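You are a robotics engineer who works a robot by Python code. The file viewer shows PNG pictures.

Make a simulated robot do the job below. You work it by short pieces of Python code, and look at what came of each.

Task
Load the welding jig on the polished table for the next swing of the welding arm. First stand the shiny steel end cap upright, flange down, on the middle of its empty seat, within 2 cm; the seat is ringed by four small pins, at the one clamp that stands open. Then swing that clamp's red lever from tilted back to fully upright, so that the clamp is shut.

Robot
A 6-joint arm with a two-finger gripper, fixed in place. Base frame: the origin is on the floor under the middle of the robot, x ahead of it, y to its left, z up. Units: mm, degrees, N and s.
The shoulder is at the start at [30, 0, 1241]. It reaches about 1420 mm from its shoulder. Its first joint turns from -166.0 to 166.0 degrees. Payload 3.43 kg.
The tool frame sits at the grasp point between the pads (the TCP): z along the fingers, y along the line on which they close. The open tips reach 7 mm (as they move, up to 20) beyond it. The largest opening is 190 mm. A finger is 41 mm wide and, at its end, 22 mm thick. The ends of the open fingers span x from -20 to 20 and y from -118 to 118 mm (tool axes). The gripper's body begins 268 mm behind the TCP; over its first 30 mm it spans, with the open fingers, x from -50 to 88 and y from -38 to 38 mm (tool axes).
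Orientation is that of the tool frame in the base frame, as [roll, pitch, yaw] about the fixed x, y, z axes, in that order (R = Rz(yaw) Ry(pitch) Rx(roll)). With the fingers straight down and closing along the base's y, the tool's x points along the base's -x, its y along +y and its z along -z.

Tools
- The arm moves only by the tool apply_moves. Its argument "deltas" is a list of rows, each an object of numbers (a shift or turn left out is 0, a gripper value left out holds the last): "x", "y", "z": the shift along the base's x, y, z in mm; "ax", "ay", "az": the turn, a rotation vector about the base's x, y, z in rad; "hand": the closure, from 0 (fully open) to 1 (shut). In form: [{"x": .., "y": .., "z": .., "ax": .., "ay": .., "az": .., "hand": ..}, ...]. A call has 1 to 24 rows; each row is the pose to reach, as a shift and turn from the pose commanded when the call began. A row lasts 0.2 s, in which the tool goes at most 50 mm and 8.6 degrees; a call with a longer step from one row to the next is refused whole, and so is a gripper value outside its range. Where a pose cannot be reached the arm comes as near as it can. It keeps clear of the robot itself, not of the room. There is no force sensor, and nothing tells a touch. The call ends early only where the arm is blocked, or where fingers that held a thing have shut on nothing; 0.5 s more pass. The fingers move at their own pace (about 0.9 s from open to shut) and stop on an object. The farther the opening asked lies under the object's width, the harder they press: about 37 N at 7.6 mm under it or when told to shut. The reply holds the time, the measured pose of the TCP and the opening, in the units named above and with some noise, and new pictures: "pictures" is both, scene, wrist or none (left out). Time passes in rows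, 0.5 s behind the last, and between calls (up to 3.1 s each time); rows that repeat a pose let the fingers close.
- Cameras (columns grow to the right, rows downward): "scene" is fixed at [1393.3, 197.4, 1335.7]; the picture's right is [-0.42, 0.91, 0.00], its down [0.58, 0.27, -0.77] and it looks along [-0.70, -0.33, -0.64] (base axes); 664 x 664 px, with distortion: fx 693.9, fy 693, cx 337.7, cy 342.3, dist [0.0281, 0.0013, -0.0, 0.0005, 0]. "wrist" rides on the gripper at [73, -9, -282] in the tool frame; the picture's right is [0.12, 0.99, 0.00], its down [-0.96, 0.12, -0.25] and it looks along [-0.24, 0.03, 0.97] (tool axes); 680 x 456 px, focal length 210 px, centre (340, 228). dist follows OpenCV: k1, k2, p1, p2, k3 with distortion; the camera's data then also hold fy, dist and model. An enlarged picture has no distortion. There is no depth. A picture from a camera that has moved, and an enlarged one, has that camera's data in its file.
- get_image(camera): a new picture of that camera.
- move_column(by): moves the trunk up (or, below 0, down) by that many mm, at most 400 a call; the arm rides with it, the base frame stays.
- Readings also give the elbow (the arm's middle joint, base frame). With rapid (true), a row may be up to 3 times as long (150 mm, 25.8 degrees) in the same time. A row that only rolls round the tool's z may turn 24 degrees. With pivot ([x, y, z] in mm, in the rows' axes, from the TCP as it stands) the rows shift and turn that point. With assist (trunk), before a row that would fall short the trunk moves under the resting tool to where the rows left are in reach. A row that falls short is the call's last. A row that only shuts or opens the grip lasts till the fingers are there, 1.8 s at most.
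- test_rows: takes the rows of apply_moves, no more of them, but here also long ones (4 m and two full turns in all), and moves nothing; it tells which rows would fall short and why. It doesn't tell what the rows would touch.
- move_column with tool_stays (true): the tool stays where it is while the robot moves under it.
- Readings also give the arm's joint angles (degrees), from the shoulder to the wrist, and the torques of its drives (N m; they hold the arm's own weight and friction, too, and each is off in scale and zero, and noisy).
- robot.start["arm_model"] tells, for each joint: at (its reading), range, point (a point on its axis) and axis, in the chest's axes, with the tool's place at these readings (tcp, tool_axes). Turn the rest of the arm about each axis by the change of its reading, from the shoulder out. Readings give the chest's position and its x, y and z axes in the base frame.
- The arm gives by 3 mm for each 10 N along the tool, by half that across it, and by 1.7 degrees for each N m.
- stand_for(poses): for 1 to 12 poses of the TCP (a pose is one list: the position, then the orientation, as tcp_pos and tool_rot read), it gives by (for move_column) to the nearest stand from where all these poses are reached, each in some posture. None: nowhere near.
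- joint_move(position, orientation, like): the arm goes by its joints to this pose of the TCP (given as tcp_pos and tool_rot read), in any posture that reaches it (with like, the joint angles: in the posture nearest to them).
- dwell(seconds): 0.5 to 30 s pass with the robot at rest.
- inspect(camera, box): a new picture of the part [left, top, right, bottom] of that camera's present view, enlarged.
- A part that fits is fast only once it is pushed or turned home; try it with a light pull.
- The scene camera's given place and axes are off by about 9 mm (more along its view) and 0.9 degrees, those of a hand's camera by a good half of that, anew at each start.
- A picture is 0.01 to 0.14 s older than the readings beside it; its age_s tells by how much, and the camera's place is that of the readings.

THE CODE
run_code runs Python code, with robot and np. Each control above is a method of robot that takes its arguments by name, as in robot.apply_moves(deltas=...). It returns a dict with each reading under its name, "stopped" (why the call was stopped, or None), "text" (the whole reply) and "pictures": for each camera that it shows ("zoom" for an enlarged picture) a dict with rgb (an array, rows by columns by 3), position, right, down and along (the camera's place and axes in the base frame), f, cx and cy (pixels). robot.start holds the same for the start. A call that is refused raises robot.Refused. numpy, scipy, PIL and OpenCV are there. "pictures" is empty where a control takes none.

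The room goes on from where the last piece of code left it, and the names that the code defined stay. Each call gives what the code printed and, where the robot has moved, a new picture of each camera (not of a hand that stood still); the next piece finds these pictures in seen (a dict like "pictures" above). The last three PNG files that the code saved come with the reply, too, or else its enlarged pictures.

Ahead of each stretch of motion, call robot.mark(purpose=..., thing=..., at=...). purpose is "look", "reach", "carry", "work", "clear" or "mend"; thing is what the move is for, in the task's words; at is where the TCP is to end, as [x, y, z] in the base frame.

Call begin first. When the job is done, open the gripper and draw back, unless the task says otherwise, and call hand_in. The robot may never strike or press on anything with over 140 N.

Request:
begin()

```text
The code runs in /workdir/runs/start0.
t: 0.0
tcp_pos: [684.0, 180.0, 967.2]
tool_rot: [179.9, -0.1, -179.9]
opening: 190.1
joint angles: [-15.3, 35.0, 0.0, 104.6, 0.0, 40.4, 15.3]
joint torques: [-0.88, -30.36, 0.76, -8.16, -0.21, 0.24, -0.06]
elbow: [381.2, 96.4, 1679.6]
trunk travel left (down, up): [-218.0, 222.0]
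chest position: [1.5, -0.8, 1239.3]
chest axes: [[1.0, 0.0002, -0.0009], [-0.0002, 1.0, -0.0001], [0.0009, 0.0001, 1.0]]
at 0 s; pictures: scene, wrist
```

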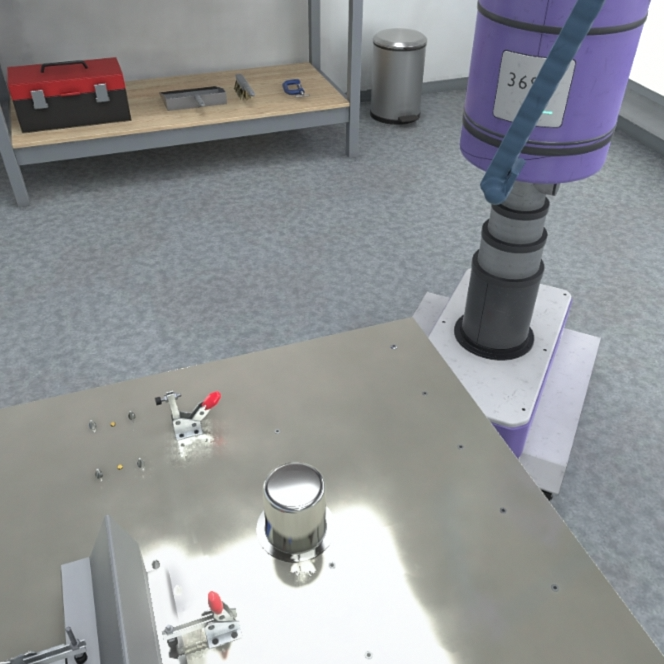

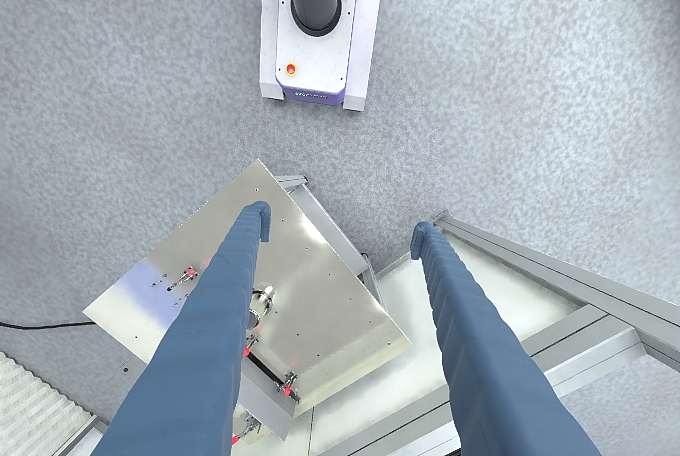

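```python
from PIL import Image
import cv2
print(robot.start.keys())
for k,v in robot.start.items():
    if k not in('pictures',): print(k, v)
for c,p in robot.start['pictures'].items():
    print(c,{k:v for k,v in p.items() if k!='rgb'})
z1=robot.inspect(camera='scene',box=[70,360,240,530])
z2=robot.inspect(camera='scene',box=[230,450,370,590])
z3=robot.inspect(camera='wrist',box=[130,240,300,350])
for z in (z1,z2,z3):
    p=z['pictures']['zoom'];print(p['rgb'].shape,{k:v for k,v in p.items() if k!='rgb'})
```

```text
dict_keys(['stopped', 'text', 't', 'tcp_pos', 'tool_rot', 'opening', 'joint angles', 'joint torques', 'elbow', 'trunk travel left (down, up)', 'chest position', 'chest axes', 'pictures', 'arm_model'])
stopped None
text t: 0.0
tcp_pos: [684.0, 180.0, 967.2]
tool_rot: [179.9, -0.1, -179.9]
opening: 190.1
joint angles: [-15.3, 35.0, 0.0, 104.6, 0.0, 40.4, 15.3]
joint torques: [-0.88, -30.36, 0.76, -8.16, -0.21, 0.24, -0.06]
elbow: [381.2, 96.4, 1679.6]
trunk travel left (down, up): [-218.0, 222.0]
chest position: [1.5, -0.8, 1239.3]
chest axes: [[1.0, 0.0002, -0.0009], [-0.0002, 1.0, -0.0001], [0.0009, 0.0001, 1.0]]
t 0.0
tcp_pos [684.0, 180.0, 967.2]
tool_rot [179.9, -0.1, -179.9]
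opening 190.1
joint angles [-15.3, 35.0, 0.0, 104.6, 0.0, 40.4, 15.3]
joint torques [-0.88, -30.36, 0.76, -8.16, -0.21, 0.24, -0.06]
elbow [381.2, 96.4, 1679.6]
trunk travel left (down, up) [-218.0, 222.0]
chest position [1.5, -0.8, 1239.3]
chest axes [[1.0, 0.0002, -0.0009], [-0.0002, 1.0, -0.0001], [0.0009, 0.0001, 1.0]]
arm_model {'at': [-15.33, 35.01, 0.0, 104.59, 0.0, 40.4, 15.31], 'range': [[-164.0, 164.0], [-84.0, 118.0], [0.0, 0.0], [2.0, 147.0], [-164.0, 164.0], [-115.0, 115.0], [-172.0, 172.0]], 'point': [[29.1, -0.1, -176.5], [28.9, -0.1, 1.5], [123.4, 25.9, 141.7], [379.5, 96.1, 442.9], [498.6, 128.8, 367.3], [681.6, 178.9, 144.8], [681.6, 178.9, 74.8]], 'axis': [[0.0009, 0.0001, -1.0], [-0.2644, 0.9644, -0.0002], [0.0, 0.0, 0.0], [-0.2644, 0.9644, -0.0002], [0.6257, 0.1714, -0.761], [-0.2644, 0.9644, -0.0002], [0.0009, 0.0, -1.0]], 'slides': [False, False, False, False, False, False, False], 'tcp': [681.9, 178.9, -270.2], 'tool_axes': [[-1.0, -0.0004, -0.0009], [-0.0004, 1.0, 0.0], [0.0009, 0.0, -1.0]]}
scene {'position': array([1393.3,  197.4, 1335.7]), 'right': array([-0.4237,  0.9058,  0.    ]), 'down': array([ 0.5752,  0.2691, -0.7725]), 'along': array([-0.6997, -0.3273, -0.635 ]), 'f': 693.9, 'cx': 337.7, 'cy': 342.3, 'fy': 693.0, 'dist': array([ 0.0281,  0.0013, -0.    ,  0.0005,  0.    ]), 'model': 'radial', 'age_s': 0.102}
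wrist {'position': array([ 610.5,  169.6, 1248.4]), 'right': array([-0.1182,  0.993 ,  0.0012]), 'down': array([0.9625, 0.1142, 0.2459]), 'along': array([ 0.2441,  0.0302, -0.9693]), 'f': 210.3, 'cx': 340.0, 'cy': 228.0, 'age_s': 0.099}
(664, 664, 3) {'position': array([1393.3,  197.4, 1335.7]), 'right': array([-0.4237,  0.9058,  0.    ]), 'down': array([ 0.5752,  0.2691, -0.7725]), 'along': array([-0.6997, -0.3273, -0.635 ]), 'f': 2711.9, 'cx': 1043.7, 'cy': -69.0, 'age_s': 0.102}
(664, 664, 3) {'position': array([1393.3,  197.4, 1335.7]), 'right': array([-0.4237,  0.9058,  0.    ]), 'down': array([ 0.5752,  0.2691, -0.7725]), 'along': array([-0.6997, -0.3273, -0.635 ]), 'f': 3294.9, 'cx': 510.6, 'cy': -510.6, 'age_s': 0.102}
(456, 680, 3) {'position': array([ 610.5,  169.6, 1248.4]), 'right': array([-0.1182,  0.993 ,  0.0012]), 'down': array([0.9625, 0.1142, 0.2459]), 'along': array([ 0.2441,  0.0302, -0.9693]), 'f': 841.3, 'cx': 840.0, 'cy': -40.0, 'age_s': 0.099}
at 0 s; pictures: 002_zoom.png, 003_zoom.png, 004_zoom.png
```

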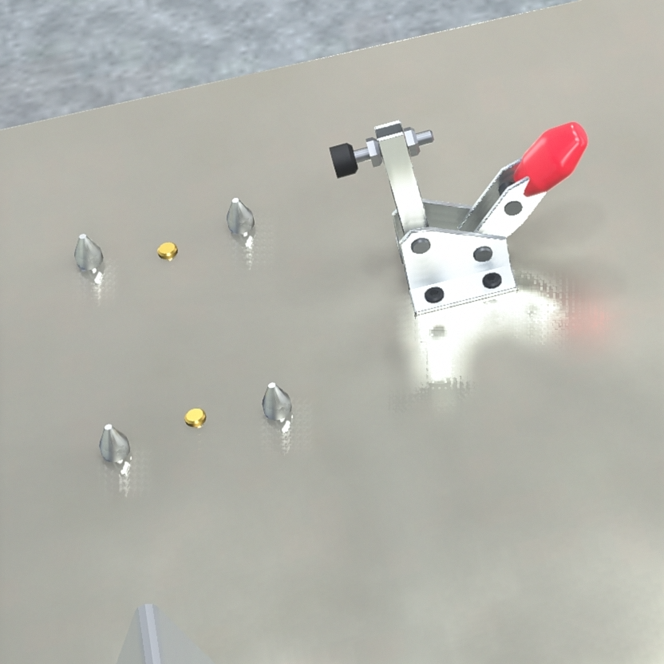

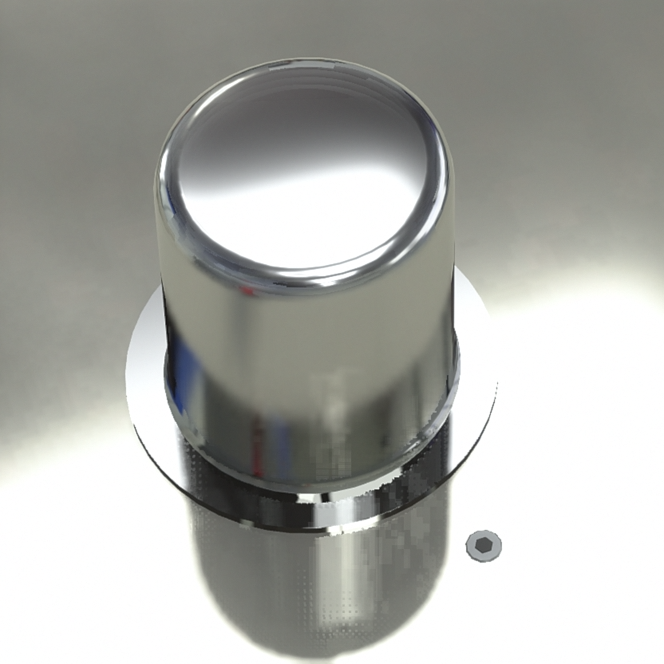

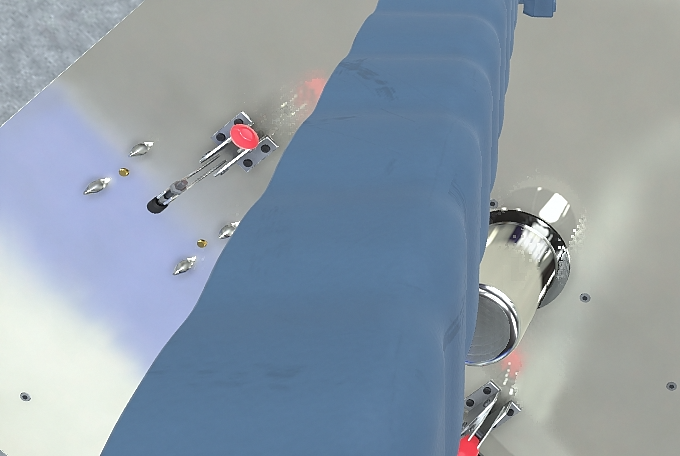

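```python
def ray(p,u,v):
    if 'dist' in p and p.get('dist') is not None:
        K=np.array([[p['f'],0,p['cx']],[0,p.get('fy',p['f']),p['cy']],[0,0,1]])
        x,y=cv2.undistortPoints(np.array([[[u,v]]],float),K,np.array(p['dist']))[0,0]
    else:
        x=(u-p['cx'])/p['f'];y=(v-p['cy'])/p['f']
    d=np.array(p['along'])+x*np.array(p['right'])+y*np.array(p['down'])
    return np.array(p['position'],float),d/np.linalg.norm(d)
def tri(*rs):
    A=np.zeros((3,3));b=np.zeros(3)
    for o,d in rs:
        M=np.eye(3)-np.outer(d,d);A+=M;b+=M@o
    X=np.linalg.solve(A,b)
    return X,[round(float(np.linalg.norm(np.cross(X-o,d))),1) for o,d in rs]
def onz(r,z):
    o,d=r;return o+d*(z-o[2])/d[2]
def proj(p,X):
    q=np.array(X,float)-p['position'];z=q@p['along']
    return np.stack([p['cx']+p['f']*(q@p['right'])/z,p['cy']+p['f']*(q@p['down'])/z],-1)
np.set_printoptions(precision=1,suppress=True)
Z1,Z2,Z3=[z['pictures']['zoom'] for z in (z1,z2,z3)]
S0=robot.start['pictures']['scene'];W0=robot.start['pictures']['wrist']
for n,a,b in [('g1',(167.5,250),(124,172)),('g2',(195,416.5),(202,243.5)),('pinA tip',(236,200),(131,153)),('pinB tip',(82,236),(85,192)),('pinC tip',(107,427),(174,273)),('rubber',(343,160),(156,206)),('red',(572,135),(244,135))]:
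    print(n,*tri(ray(Z1,*a),ray(Z3,*b)))
print('corner',*tri(ray(S0,413,317.5),ray(W0,258.5,158.5)))
print('screw',*tri(ray(Z2,484,545.5),ray(Z3,585,297.5)))
print('screw',*tri(ray(S0,394,347),ray(W0,256.5,189.5)))
z4=robot.inspect(camera='scene',box=[140,370,240,470])
z5=robot.inspect(camera='wrist',box=[140,255,225,315])
z6=robot.inspect(camera='scene',box=[0,400,264,664])
Z4,Z5,Z6=[z['pictures']['zoom'] for z in (z4,z5,z6)]
```

```text
g1 [ 964.5 -308.4  703.7] [5.0, 5.0]
g2 [1016.1 -256.2  704.2] [4.8, 4.8]
pinA tip [ 943.6 -295.3  712.4] [5.4, 5.4]
pinB tip [ 977.7 -329.1  713.2] [5.0, 5.0]
pinC tip [1036.  -270.4  713.7] [4.6, 4.6]
rubber [ 950.1 -240.2  760. ] [4.2, 4.2]
red [ 900.5 -191.4  746.5] [5.1, 5.1]
corner [595.9 -43.4 700.9] [8.1, 8.1]
screw [1027.6   24.4  704.2] [4.5, 4.5]
screw [672.7 -45.  701.5] [6.7, 6.7]
at 0 s; pictures: 005_zoom.png, 006_zoom.png, 007_zoom.png
```

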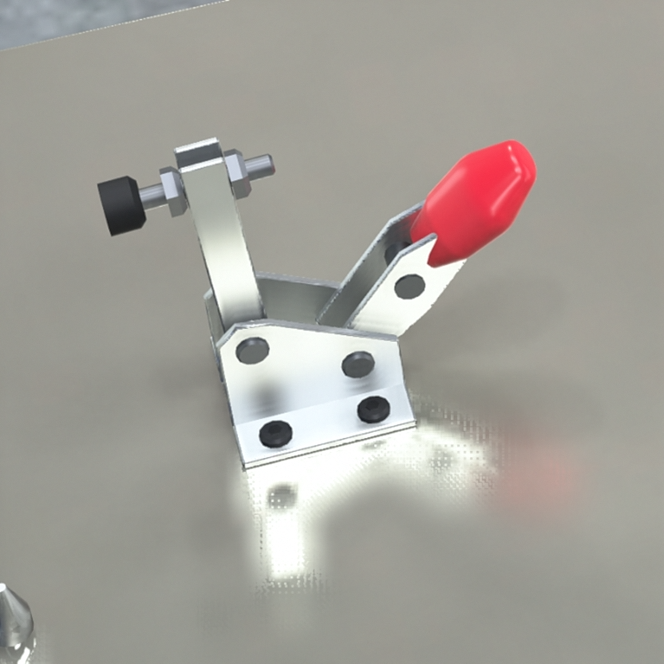

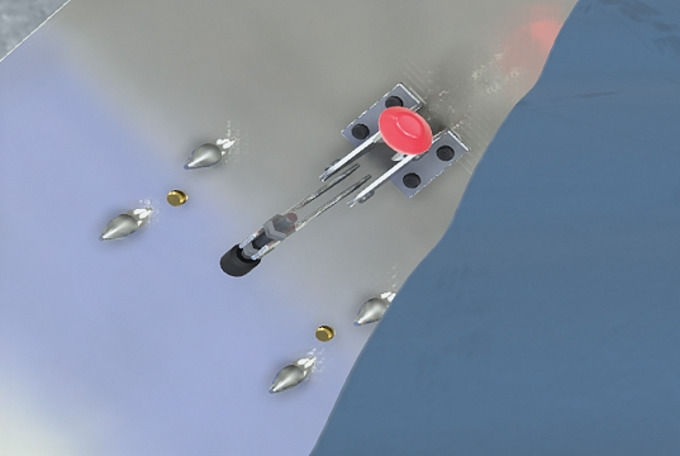

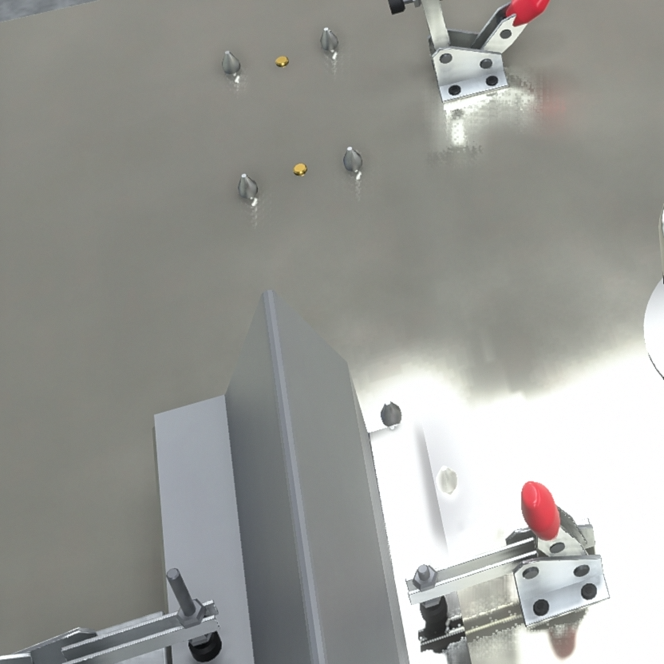

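```python
from scipy.spatial.transform import Rotation as Rot
def projd(p,X):
    q=np.array(X,float)-p['position'];z=q@p['along'];x=(q@p['right'])/z;y=(q@p['down'])/z
    if p.get('dist') is not None:
        k1,k2,p1,p2,k3=p['dist'];r2=x*x+y*y;s=1+k1*r2+k2*r2*r2
        x,y=x*s+2*p1*x*y+p2*(r2+2*x*x),y*s+p1*(r2+2*y*y)+2*p2*x*y
    return np.array([p['cx']+p['f']*x,p['cy']+p.get('fy',p['f'])*y])
def zoomat(cam,p,X,mag=6):
    u,v=projd(p,X);H,W=p['rgb'].shape[:2]
    if not(0<=u<W and 0<=v<H): return None
    w,h=W/mag,H/mag
    l=min(max(u-w/2,0),W-w);t=min(max(v-h/2,0),H-h)
    return robot.inspect(camera=cam,box=[int(l),int(t),int(l)+int(round(w)),int(t)+int(round(h))])['pictures']['zoom']
P={}
for n,uv in dict(s1=(394,347),s2=(425,393),s3=(461,447),s4=(503,510),s5=(555,587),s6=(277,431),s7=(332,565),s8=(369,655),g1=(112.5,424),g2=(120,467)).items():
    P[n]=onz(ray(S0,*uv),702);print(n,P[n],projd(W0,P[n]))
def crop(p,uv,r=40,s=3):
    M=np.array([[s,0,-(uv[0]-r)*s],[0,s,-(uv[1]-r)*s]],float)
    return cv2.warpAffine(p['rgb'],M,(2*r*s,2*r*s),flags=cv2.INTER_CUBIC)
ZS={n:zoomat('scene',S0,X) for n,X in P.items()}
ZW0={n:zoomat('wrist',W0,X) for n,X in P.items()}
def sheet(Z,UV,fn,r=40,s=3,cols=5,marks=None):
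    ims=[]
    for n,p in Z.items():
        if p is None or n not in UV: continue
        im=crop(p,UV[n],r,s).copy()
        cv2.putText(im,n+' %.0f,%.0f'%tuple(UV[n]),(3,14),0,0.5,(255,0,0),1)
        cv2.drawMarker(im,(r*s,r*s),(0,255,0),0,7,1)
        ims.append(im)
    while len(ims)%cols: ims.append(np.zeros_like(ims[0]))
    Image.fromarray(np.vstack([np.hstack(ims[i:i+cols]) for i in range(0,len(ims),cols)])).save(fn)
sheet(ZS,{n:proj(ZS[n],P[n]) for n in P},'a.png')
sheet(ZW0,{n:proj(ZW0[n],P[n]) for n in P},'b.png')
```

```text
s1 [670.6 -52.  702. ] [250.9 188.2]
s2 [741.8  19.8 702. ] [277.8 218.5]
s3 [813.1  91.1 702. ] [302.6 246.8]
s4 [882.9 160.8 702. ] [325.3 272.7]
s5 [952.9 231.5 702. ] [347.  297.1]
s6 [ 884.6 -123.9  702. ] [223.9 262.3]
s7 [1025.7   18.9  702. ] [273.1 311.3]
s8 [1095.9   90.2  702. ] [295.4 333.5]
g1 [ 961.1 -316.7  702. ] [156.2 279.7]
g2 [1013.2 -263.3  702. ] [176.5 297.7]
at 0 s; pictures: a.png, b.png
```

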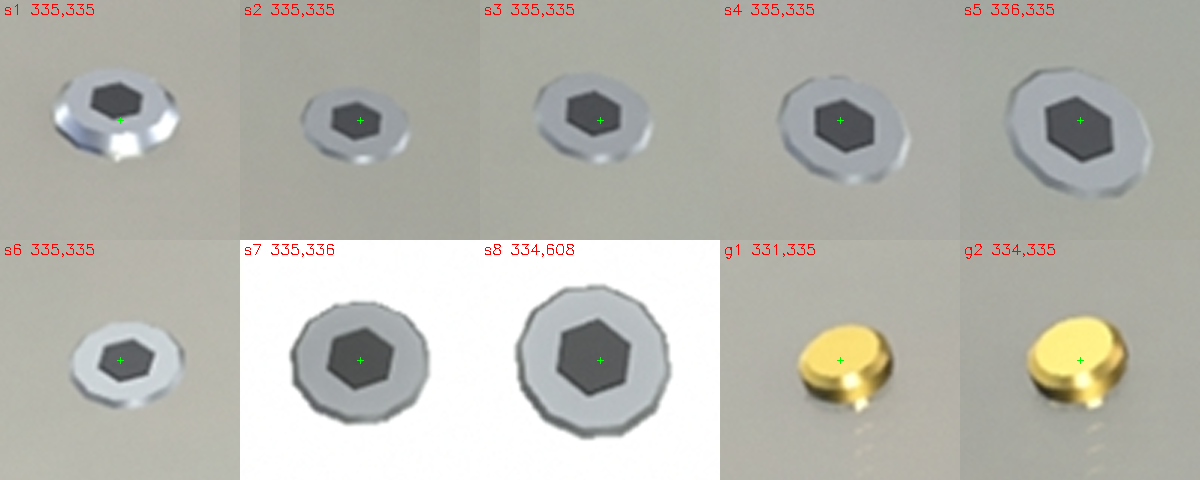

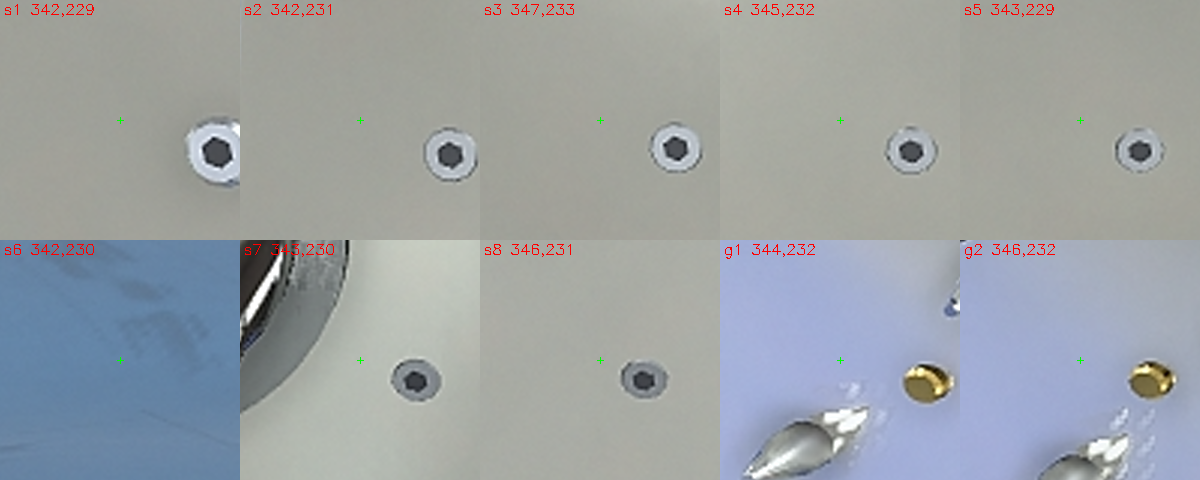

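```python
from scipy.optimize import least_squares
OBS=[]  # (point, view, pic, u, v)
def addsheet(view,Z,UV,picks,r=40,s=3):
    for n,(x,y) in picks.items():
        w=2*r*s
        OBS.append((n,view,Z[n],UV[n][0]-r+(x%w)/s,UV[n][1]-r+(y%w)/s))
addsheet('S',ZS,{n:proj(ZS[n],P[n]) for n in P},dict(s1=(116,101),s2=(356,121),s3=(594,113),s4=(844,125),s5=(1080,129),s6=(127,360),s7=(360,358),s8=(593,356),g1=(846,351),g2=(1076,346)))
addsheet('W0',ZW0,{n:proj(ZW0[n],P[n]) for n in P},dict(s1=(217,152),s2=(450,155),s3=(675.5,148),s4=(911,151),s5=(1140,151),s7=(416,381),s8=(644,380),g1=(924,386),g2=(1150,383)))
VIEWS={'S':S0,'W0':W0}
def camR(p):
    R=np.stack([p['right'],p['down'],p['along']],1);U,_,Vt=np.linalg.svd(R);return U@Vt
CAL={'S':np.zeros(6),'W':np.zeros(6)};DV={}
def corr(p,view,CAL_=None,DV_=None):
    C=CAL_ or CAL;D=DV if DV_ is None else DV_
    b=VIEWS.get(view,p)
    R=camR(b);c=C['S' if view=='S' else 'W']+D.get(view,0)
    R2=R@Rot.from_rotvec(np.radians(c[3:])).as_matrix()
    q=dict(p);q['position']=b['position']+R@c[:3];q['right'],q['down'],q['along']=R2.T
    return q
FLAT=['s2','s3','s4','s5','s6','s7','s8','s9']
KNOWN={}
def BA(verbose=True):
    global CAL,DV,ZT
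    names=sorted({o[0] for o in OBS});wv=[v for v in VIEWS if v!='S']
    def unpack(x):
        C={'S':x[:6],'W':x[6:12]};D={v:x[13+6*i:19+6*i] for i,v in enumerate(wv)};k=13+6*len(wv)
        return C,D,x[12],{n:x[k+3*i:k+3*i+3] for i,n in enumerate(names)}
    def res(x):
        C,D,zt,X=unpack(x);r=[]
        for n,v,p,u,w in OBS:
            r+=list((projd(corr(p,v,C,D),X[n])-[u,w])/0.8)
        r+=list(C['S']/[5,5,8,.55,.55,.55])+list(C['W']/[3,3,4,.3,.3,.3])
        for v in wv:r+=list(D[v]/[.4,.4,.4,.06,.06,.06])
        for n in names:
            if n in FLAT:r.append((X[n][2]-zt-0.5)/0.1)
            if n in KNOWN:r+=list((X[n]-KNOWN[n][0])/KNOWN[n][1])
            r+=list((X[n]-P[n])/300)
        return np.array(r)
    x0=np.r_[CAL['S'],CAL['W'],702,np.zeros(6*len(wv)),np.concatenate([P[n] for n in names])]
    s=least_squares(res,x0);CAL,DV,ZT,X=unpack(s.x);P.update(X)
    sd=np.sqrt(np.diag(np.linalg.inv(s.jac.T@s.jac)));_,_,szt,SX=unpack(sd)
    if verbose:
        with np.printoptions(precision=2):print(CAL,DV,'ZT',ZT,szt,'cost',s.cost)
        for n in names:print(n,X[n],SX[n],[(o[1],round(float(np.hypot(*s.fun[2*i:2*i+2])*.8),1)) for i,o in enumerate(OBS) if o[0]==n])
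BA()
for a,b in (('s2','s3'),('s3','s4'),('s4','s5'),('s6','s7'),('s7','s8'),('s2','s6'),('s5','s8'),('g1','g2')):print(a,b,np.linalg.norm(P[a]-P[b]),P[b]-P[a])
print([ZW0[n]['position'] for n in ZW0][:3])
```

```text
{'S': array([ 0.3 , -0.03, -0.47, -0.3 ,  0.84, -0.03]), 'W': array([-0.13, -0.02,  0.08, -0.01,  0.15, -0.14])} {'W0': array([-0.  , -0.  ,  0.  , -0.  ,  0.01, -0.01])} ZT 703.79353036359 6.293620927820724 cost 2.0717608743396707
g1 [ 962.1 -297.   706.3] [4.1 6.  6.2] [('S', 0.1), ('W0', 0.2)]
g2 [1013.5 -246.2  706.2] [4.3 5.6 6.2] [('S', 0.2), ('W0', 0.4)]
s1 [673.6 -35.6 705.4] [3.4 4.1 6.5] [('S', 0.0), ('W0', 0.1)]
s2 [745.2  35.3 704.3] [3.1 3.6 6.3] [('S', 0.1), ('W0', 0.2)]
s3 [815.4 104.8 704.3] [3.  3.2 6.3] [('S', 0.0), ('W0', 0.1)]
s4 [885.6 174.2 704.3] [3.1 3.1 6.3] [('S', 0.1), ('W0', 0.2)]
s5 [955.8 243.7 704.3] [3.4 3.2 6.3] [('S', 0.1), ('W0', 0.2)]
s6 [ 886.2 -107.7  704.3] [3.5 4.5 6.3] [('S', 0.0)]
s7 [1026.8   31.4  704.3] [3.9 3.6 6.3] [('S', 0.1), ('W0', 0.3)]
s8 [1097.   100.9  704.3] [4.3 3.4 6.3] [('S', 0.1), ('W0', 0.3)]
s2 s3 98.8041374415303 [70.2 69.6  0. ]
s3 s4 98.7037715786975 [70.2 69.4 -0. ]
s4 s5 98.77883172481803 [70.2 69.5 -0. ]
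s6 s7 197.73139177006917 [140.5 139.1   0. ]
s7 s8 98.79440575765953 [70.2 69.5 -0. ]
s2 s6 200.80179828801278 [ 141. -143.   -0.]
s5 s8 200.8127679355429 [ 141.2 -142.8    0. ]
g1 g2 72.28877091995088 [51.4 50.8 -0.1]
[array([ 610.5,  169.6, 1248.4]), array([ 610.5,  169.6, 1248.4]), array([ 610.5,  169.6, 1248.4])]
at 0 s; pictures: none, as the robot has not moved
```

```python
def circ(c,r,z,n=90):
    t=np.linspace(0,2*np.pi,n);return np.c_[c[0]+r*np.cos(t),c[1]+r*np.sin(t),np.full(n,z)]
def fitc(pts):
    pts=np.array(pts)[:,:2];s=least_squares(lambda x:np.linalg.norm(pts-x[:2],axis=1)-x[2],np.r_[pts.mean(0),40]);return s.x,s.fun
def draw(p,curves,fn,s=1.5):
    im=cv2.resize(p['rgb'],None,fx=s,fy=s,interpolation=cv2.INTER_CUBIC)
    for c in curves:
        uv=(proj(p,np.atleast_2d(c))+.5)*s-.5
        for q in uv:cv2.circle(im,(int(round(q[0])),int(round(q[1]))),1,(0,255,0),-1)
    Image.fromarray(im).save(fn)
c2=corr(Z2,'S');c3=corr(Z3,'W0')
fl=[(125.5,380),(133,424),(160,287),(135,327),(180,490),(245,527),(310,534),(380,523),(445,484),(485,430),(498,380),(480,298),(457,266)]
for z in(ZT+2,ZT+6):print(fitc([onz(ray(c2,*q),z) for q in fl]))
top=[(308,58),(240,72),(190,105),(160,155),(380,74),(425,110),(450,160)]
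for h in(70,75,80,85,90):print(h,fitc([onz(ray(c2,*q),ZT+h) for q in top]))
cc=fitc([onz(ray(c2,*q),ZT+2) for q in fl])[0]
draw(c2,[circ(cc,cc[2],ZT+2),circ(cc,33.5,ZT+75),circ(cc,33.5,ZT+6)],'a.png')
draw(c3,[circ(cc,cc[2],ZT+2),circ(cc,33.5,ZT+75),circ(cc,33.5,ZT+6)],'b.png')
c1=corr(Z1,'S');c5=corr(Z5,'W0');c4=corr(Z4,'S');c6=corr(Z6,'S')
for n,a,b in [('pA',(236,200.5),(186,166)),('pB',(82,236),(102,238)),('pC',(107,427),(271,390.5)),('pD',(272,385),(355.5,322.5))]:
    P[n],e=tri(ray(c1,*a),ray(c5,*b));print(n,P[n],e)
for n,a,b in [('red',(520,160),(405,131)),('b1',(275,433),(412,180)),('b2',(373,408),(445,153)),('rub',(104,209),(236,263))]:print(n,*tri(ray(c4,*a),ray(c5,*b)))
print('T base corner',onz(ray(c6,155,414),ZT+8),onz(ray(c6,226,396),ZT+8))
```

```text
(array([1002.8,  -22.2,   42.5]), array([-0.2, -0.3,  0.1,  0.2, -0.3,  0.4,  0. ,  0.5,  0.1, -0.3, -0.5,
       -0.1,  0.5]))
(array([1005.3,  -20.8,   42.2]), array([-0.2, -0.3,  0.1,  0.2, -0.3,  0.4,  0. ,  0.5,  0.1, -0.3, -0.5,
       -0.1,  0.5]))
70 (array([1001.6,  -23. ,   31.2]), array([ 0.2,  0. , -0. , -0.1, -0. , -0.4,  0.3]))
75 (array([1005.1,  -21.1,   31. ]), array([ 0.2,  0. , -0. , -0.1, -0. , -0.4,  0.3]))
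80 (array([1008.6,  -19.1,   30.7]), array([ 0.2,  0. , -0. , -0.1, -0. , -0.4,  0.3]))
85 (array([1012. ,  -17.1,   30.4]), array([ 0.2,  0. , -0. , -0.1, -0. , -0.4,  0.3]))
90 (array([1015.5,  -15.2,   30.1]), array([ 0.2,  0. , -0. , -0.1, -0. , -0.4,  0.3]))
pA [ 942.3 -283.7  715.4] [0.4, 0.4]
pB [ 975.6 -317.2  715.5] [0.0, 0.0]
pC [1033.5 -260.2  715.2] [0.2, 0.2]
pD [1000.1 -226.5  715.3] [0.3, 0.3]
red [ 898.8 -179.7  749.6] [0.6, 0.6]
b1 [ 943.5 -208.9  706.8] [0.0, 0.0]
b2 [ 930.8 -196.   707. ] [0.1, 0.1]
rub [ 949.4 -232.5  759.9] [0.1, 0.1]
T base corner [1144.2 -214.2  711.8] [1125.8 -193.9  711.8]
at 0 s; pictures: a.png, b.png
```

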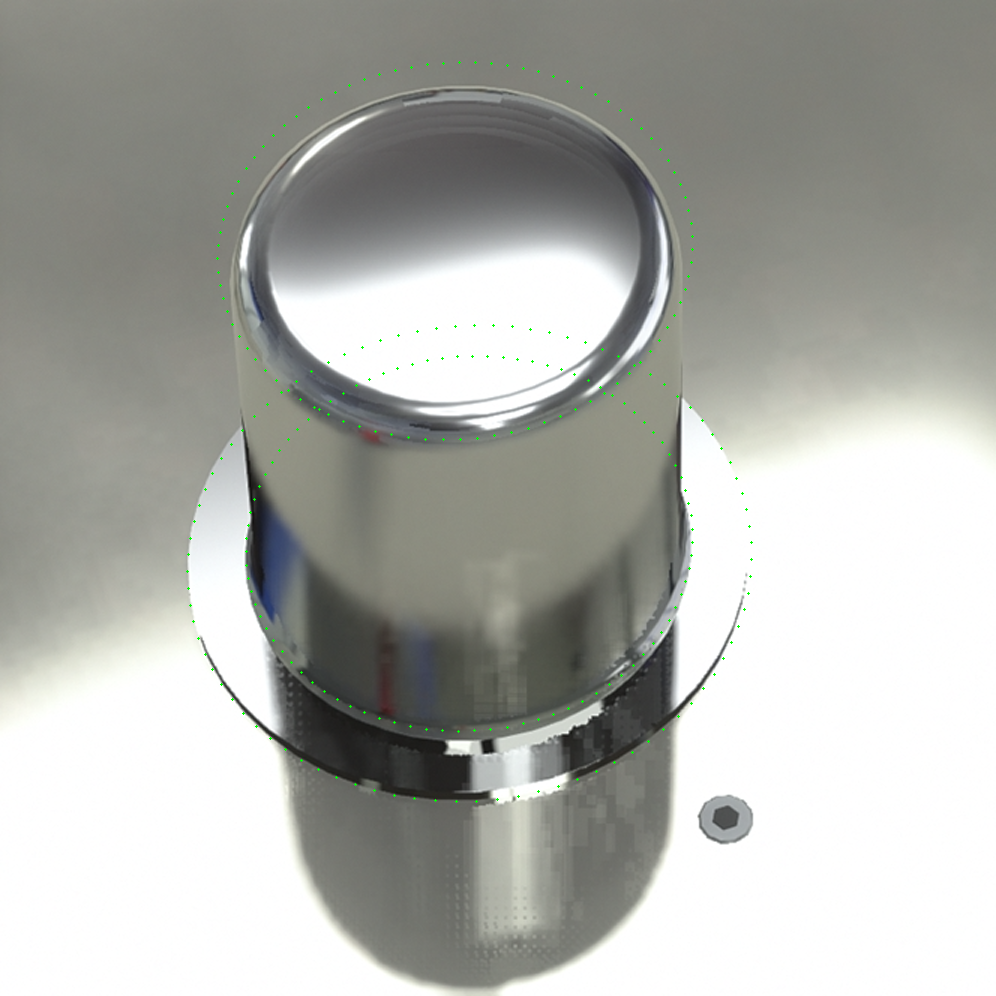

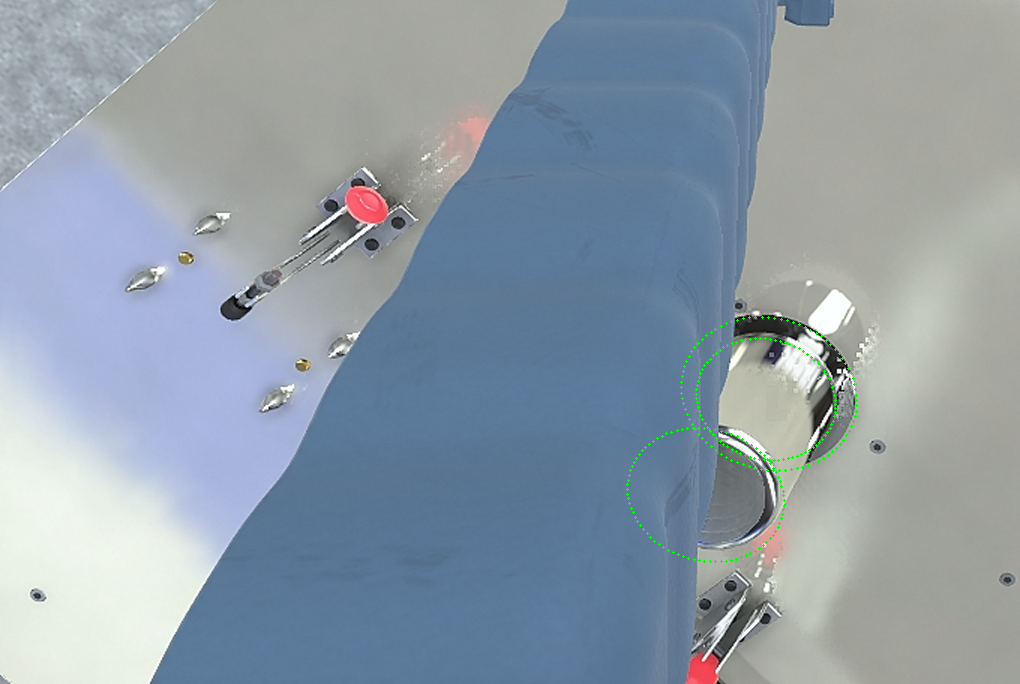

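```python
R0=Rot.from_euler('xyz',[180,0,180],degrees=True)
CMD=dict(p=np.array([684.,180.,967.]),R=R0,h=0.0)
YAW=-45.3
RG=Rot.from_euler('z',YAW,degrees=True)*R0
def mkrows(poses):
    rows=[]
    for p,R,h in poses:
        d=np.array(p)-CMD['p'];a=(R*CMD['R'].inv()).as_rotvec()
        rows.append(dict(x=float(d[0]),y=float(d[1]),z=float(d[2]),ax=float(a[0]),ay=float(a[1]),az=float(a[2]),hand=float(h)))
    return rows
def line(p,R=None,h=None,n=8,start=None):
    p0,Ra,h0=start or (CMD['p'],CMD['R'],CMD['h'])
    R=Ra if R is None else R;h=h0 if h is None else h;a=(R*Ra.inv()).as_rotvec();out=[]
    for i in range(1,n+1):
        s=.5-.5*np.cos(np.pi*i/n)
        out.append((p0+s*(np.array(p)-p0),Rot.from_rotvec(s*a)*Ra,h0+s*(h-h0)))
    return out
def go(poses,**k):
    r=robot.apply_moves(deltas=mkrows(poses),**k)
    CMD.update(p=np.array(poses[-1][0],float),R=poses[-1][1],h=poses[-1][2])
    print(r['text']);print('stopped',r['stopped'],'cmd',CMD['p']);return r
e=list(RG.as_euler('xyz',degrees=True));print(e)
print(robot.stand_for(poses=[[1003,-22,830]+e,[1003,-22,745]+e,[988,-272,745]+e,[988,-272,850]+e,[880,-160,750]+e])['text'])
path=line([1003,-22,825],RG,0.42,n=14)
t=robot.test_rows(deltas=mkrows(path));print(t['text'])
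```

```text
[np.float64(180.0), np.float64(0.0), np.float64(134.70000000000002)]
by: None
every row is in reach
at 0 s; pictures: scene, wrist
```

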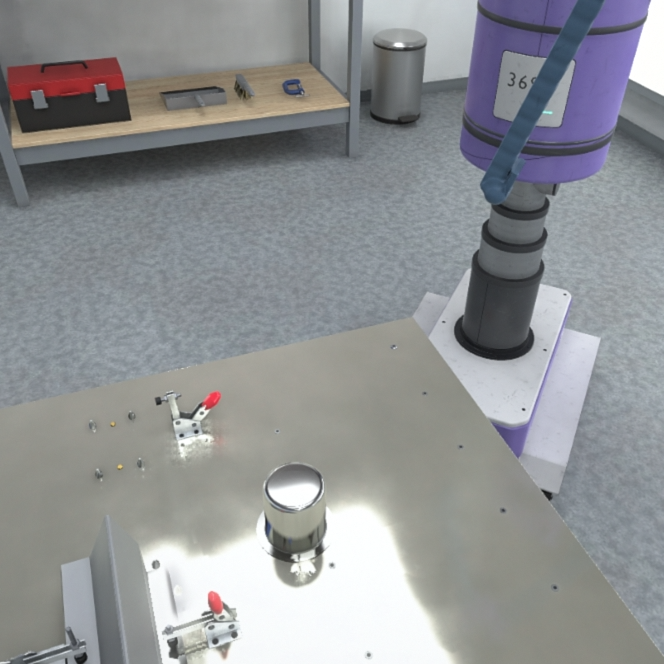

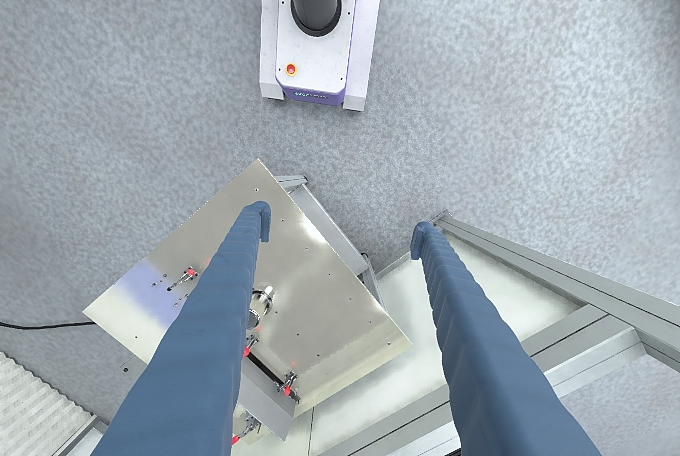

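```python
e=[float(x) for x in e]
for p in [[1003,-22,830],[1003,-22,745],[988,-272,745],[988,-272,850],[880,-160,750]]:
    print(p,robot.stand_for(poses=[p+e])['text'],'|',robot.test_rows(deltas=mkrows([(p,RG,0.4)]))['text'])
print(robot.test_rows(deltas=mkrows([(p,RG,0.4) for p in [[1003,-22,830],[1003,-22,745],[1003,-22,830],[988,-272,830],[988,-272,745],[988,-272,830],[880,-160,830],[880,-160,750],[930,-210,770]]]))['text'])
```

```text
[1003, -22, 830] by: None | every row is in reach
[1003, -22, 745] by: None | every row is in reach
[988, -272, 745] by: None | every row is in reach
[988, -272, 850] by: None | every row is in reach
[880, -160, 750] by: 0.0 | every row is in reach
every row is in reach
at 0 s; pictures: scene, wrist
```

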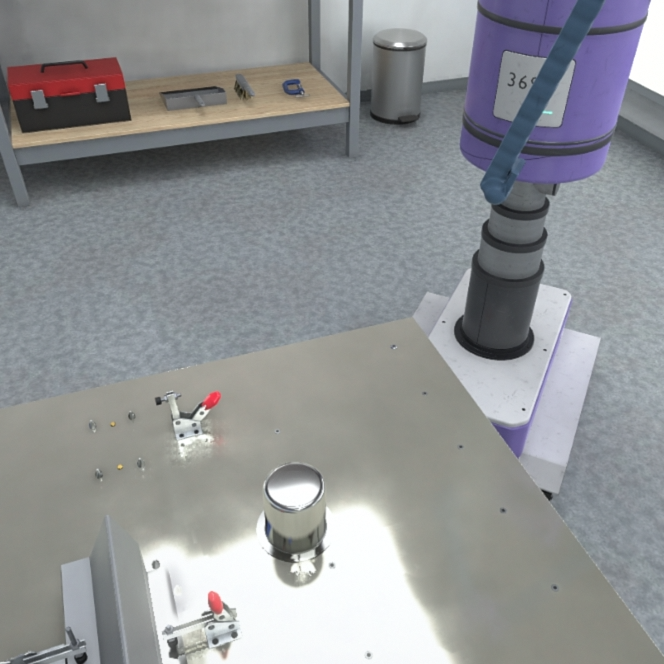

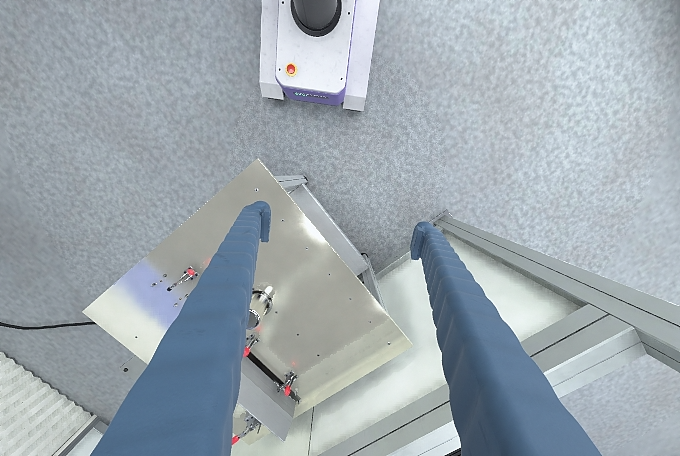

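```python
RT=RG*Rot.from_euler('y',-12,degrees=True)
e=[float(x) for x in RT.as_euler('xyz',degrees=True)];print(e,np.round(RT.as_matrix()[:,2],2).tolist())
print(robot.stand_for(poses=[p+e for p in [[1003,-22,830],[1003,-22,745],[988,-272,745],[988,-272,850],[880,-160,750]]])['text'])
pre=np.array([1003,-22,751.])-RT.as_matrix()[:,2]*80
path=line(pre,RT,0.42,n=14)
t=robot.test_rows(deltas=mkrows(path));print(t['text'])
if 'every row' in t['text']:
    robot.mark(purpose='reach',thing='steel end cap',at=[1003,-22,751])
    r=go(path,pictures='both')
```

```text
[180.0, 11.999999999999991, 134.70000000000002] [0.15, -0.15, -0.98]
by: 0.0
every row is in reach
t: 3.4
tcp_pos: [990.8, -11.5, 828.2]
tool_rot: [-180.0, 11.8, 134.8]
opening: 110.9
joint angles: [-3.2, 63.2, 0.0, 63.4, -12.5, 46.1, 56.5]
joint torques: [0.71, -43.45, 0.33, -10.1, -0.58, 0.36, -0.04]
elbow: [557.0, 27.5, 1456.1]
joints allow a turn about the tool's z of: [110.0, -230.0]
trunk travel left (down, up): [-218.0, 222.0]
chest position: [2.0, -0.7, 1239.4]
chest axes: [[1.0, 0.0002, -0.0013], [-0.0002, 1.0, -0.0002], [0.0013, 0.0002, 1.0]]
stopped None cmd [991.3 -10.2 829.3]
at 3 s; pictures: scene, wrist
```

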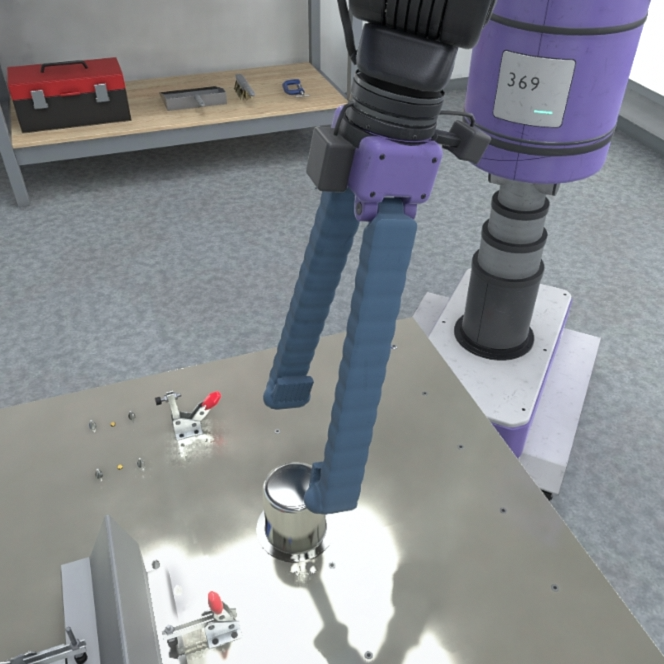

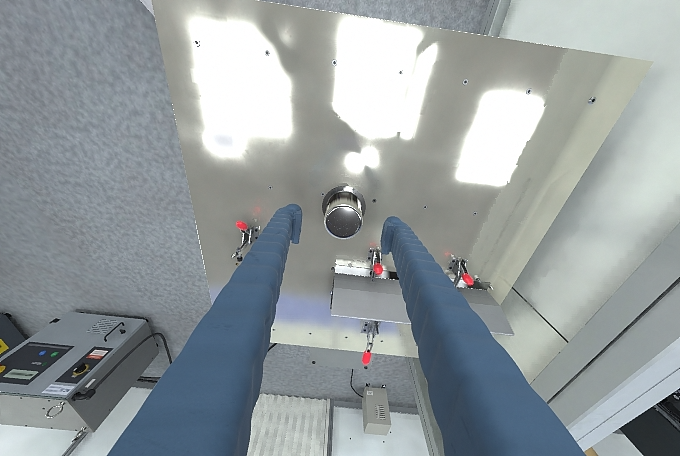

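```python
def avgview(n=8):
    rs=[robot.get_image(camera='wrist') for _ in range(n)];ps=[r['pictures']['wrist'] for r in rs]
    p=dict(ps[-1])
    for k in('position','right','down','along'):p[k]=np.mean([q[k] for q in ps],0)
    with np.printoptions(precision=2):
        print('cam sd',np.std([q['position'] for q in ps],0))
        if 'tcp_pos' in rs[0]:
            p['tcp']=np.mean([r['tcp_pos'] for r in rs],0);p['R']=Rot.from_euler('xyz',[r['tool_rot'] for r in rs],degrees=True).mean()
            print('tcp',p['tcp'],np.std([r['tcp_pos'] for r in rs],0),p['R'].as_euler('xyz',degrees=True),'opening',np.mean([r['opening'] for r in rs]),'t',rs[-1]['t'])
    return p
W1=avgview();VIEWS['W1']=W1
P['s9']=P['s8']+(P['s8']-P['s7'])
names=['s1','s2','s3','s4','s5','s6','s7','s8','g1']
ZW1={n:zoomat('wrist',W1,P[n]) for n in names}
UV1={n:proj(corr(ZW1[n],'W1'),P[n]) for n in names}
sheet(ZW1,UV1,'a.png')
Zc1=zoomat('wrist',W1,[1003,-22,740])
draw(corr(Zc1,'W1'),[circ(cc,cc[2],ZT+2),circ(cc,31.5,ZT+68)],'b.png')
Zf1=robot.inspect(camera='scene',box=[235,360,395,520])['pictures']['zoom']
Image.fromarray(Zf1['rgb']).save('c.png')
```

```text
cam sd [0. 0. 0.]
at 3 s; pictures: a.png, b.png, c.png
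```

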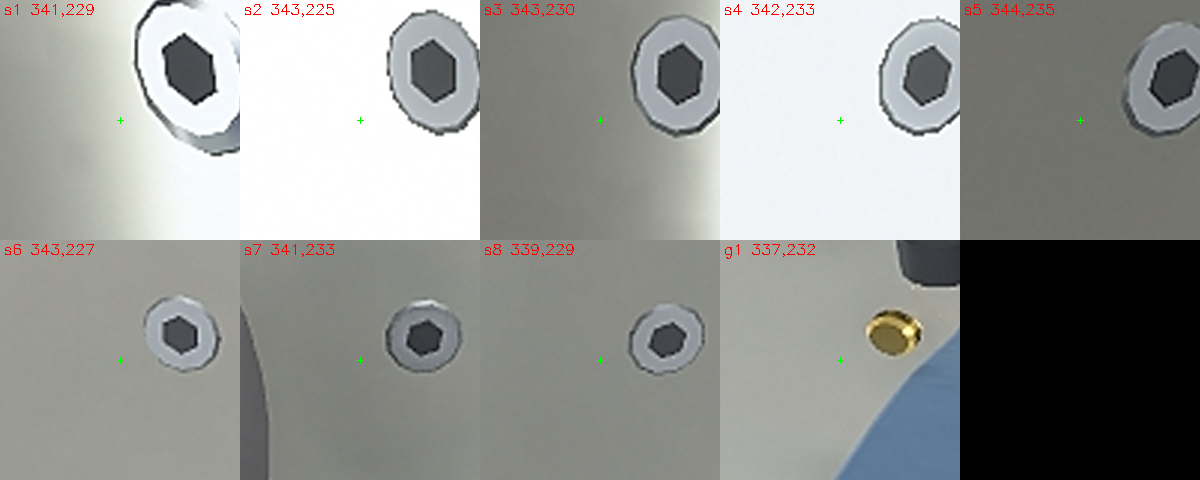

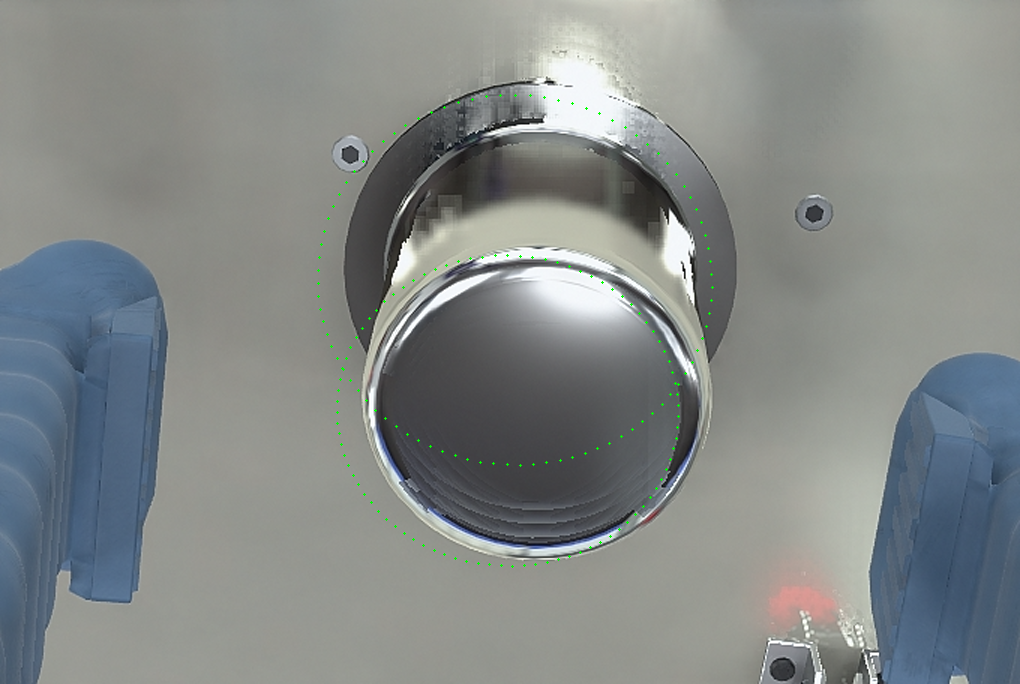

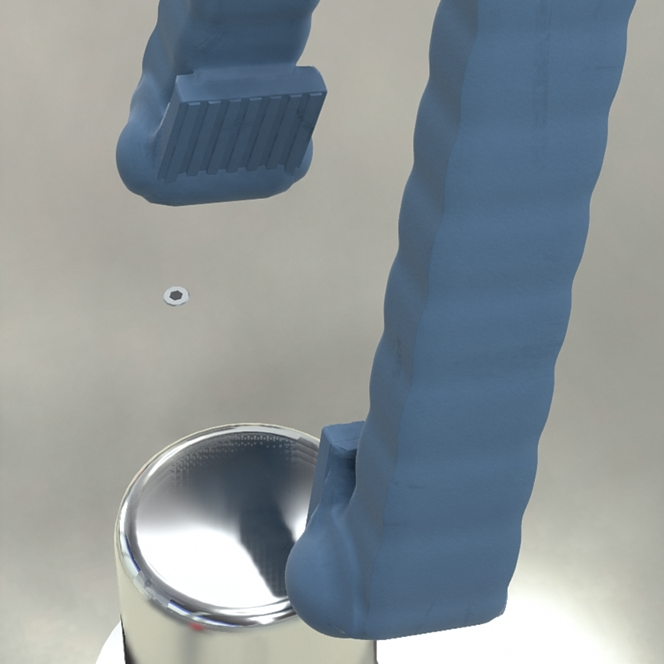

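```python
addsheet('W1',ZW1,UV1,dict(s1=(190,69),s2=(433.5,70.5),s3=(680,73.5),s4=(927,75.5),s5=(1175,77.5),s6=(180,335),s7=(424.5,338),s8=(667.5,341),g1=(890,338)))
OBS.append(('s10','W1',Zc1,350.5/1.5-.17,154/1.5-.17));P['s10']=(P['s6']+P['s7'])/2;FLAT.append('s10')
BA()
for a,b in (('s2','s3'),('s3','s4'),('s4','s5'),('s6','s7'),('s7','s8'),('s2','s6'),('s5','s8'),('g1','g2')):print(a,b,np.linalg.norm(P[a]-P[b]),P[b]-P[a])
cc=fitc([onz(ray(corr(Z2,'S'),*q),ZT+2) for q in fl])[0];print('cap',cc)
draw(corr(Zc1,'W1'),[circ(cc,cc[2],ZT+2),circ(cc,31.5,ZT+68)],'a.png')
T1=np.array(r['tcp_pos']);R1=Rot.from_euler('xyz',r['tool_rot'],degrees=True)
ZL=zoomat('wrist',W1,T1+R1.apply([0,-58,0]));ZR=zoomat('wrist',W1,T1+R1.apply([0,58,0]))
for Z,fn in((ZL,'b.png'),(ZR,'c.png')):
    draw(corr(Z,'W1'),[T1+R1.apply([[x,y,0] for x in(-20,-10,0,10,20) for y in(-55.5,55.5)])],fn)
```

```text
{'S': array([ 1.07,  2.22, -2.98, -0.34,  0.73, -0.28]), 'W': array([-1.3 ,  4.23,  2.25, -0.14,  0.24, -0.43])} {'W0': array([ 0.08,  0.03,  0.04, -0.01,  0.03,  0.  ]), 'W1': array([-0.11,  0.04, -0.02,  0.  , -0.02, -0.02])} ZT 706.2067297685966 3.8392308580615078 cost 4.863611482917242
g1 [ 968.9 -292.8  708.3] [1.7 1.7 3.8] [('S', 0.2), ('W0', 0.3), ('W1', 0.1)]
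g2 [1019.8 -242.   708.4] [1.9 1.8 3.9] [('S', 0.2), ('W0', 0.3)]
s1 [680.4 -33.9 707.8] [1.3 1.5 3.9] [('S', 0.1), ('W0', 0.1), ('W1', 0.2)]
s10 [962.1 -35.1 706.7] [1.8 1.8 3.8] [('W1', 0.0)]
s2 [751.2  36.8 706.7] [1.4 1.7 3.8] [('S', 0.2), ('W0', 0.1), ('W1', 0.1)]
s3 [820.7 106.3 706.7] [1.7 1.9 3.8] [('S', 0.1), ('W0', 0.1), ('W1', 0.0)]
s4 [890.2 175.7 706.7] [1.9 2.2 3.8] [('S', 0.0), ('W0', 0.0), ('W1', 0.0)]
s5 [959.7 245.3 706.7] [2.2 2.5 3.8] [('S', 0.1), ('W0', 0.2), ('W1', 0.1)]
s6 [ 892.5 -104.8  706.7] [1.5 1.6 3.8] [('S', 0.0), ('W1', 0.0)]
s7 [1031.7   34.2  706.7] [2.1 2.  3.8] [('S', 0.1), ('W0', 0.1), ('W1', 0.1)]
s8 [1101.2  103.7  706.7] [2.4 2.3 3.8] [('S', 0.1), ('W0', 0.0), ('W1', 0.2)]
s2 s3 98.29493329120675 [69.5 69.5  0. ]
s3 s4 98.2225047031815 [69.5 69.4 -0. ]
s4 s5 98.34556146135377 [69.5 69.6 -0. ]
s6 s7 196.6082454940616 [139.1 138.9   0. ]
s7 s8 98.30867264910593 [69.5 69.5  0. ]
s2 s6 200.04958045054977 [ 141.4 -141.6    0. ]
s5 s8 200.1603316325746 [ 141.5 -141.6    0. ]
g1 g2 71.93974360214743 [51.  50.8  0. ]
cap [1008.1  -19.2   42.3]
at 3 s; pictures: a.png, b.png, c.png
```

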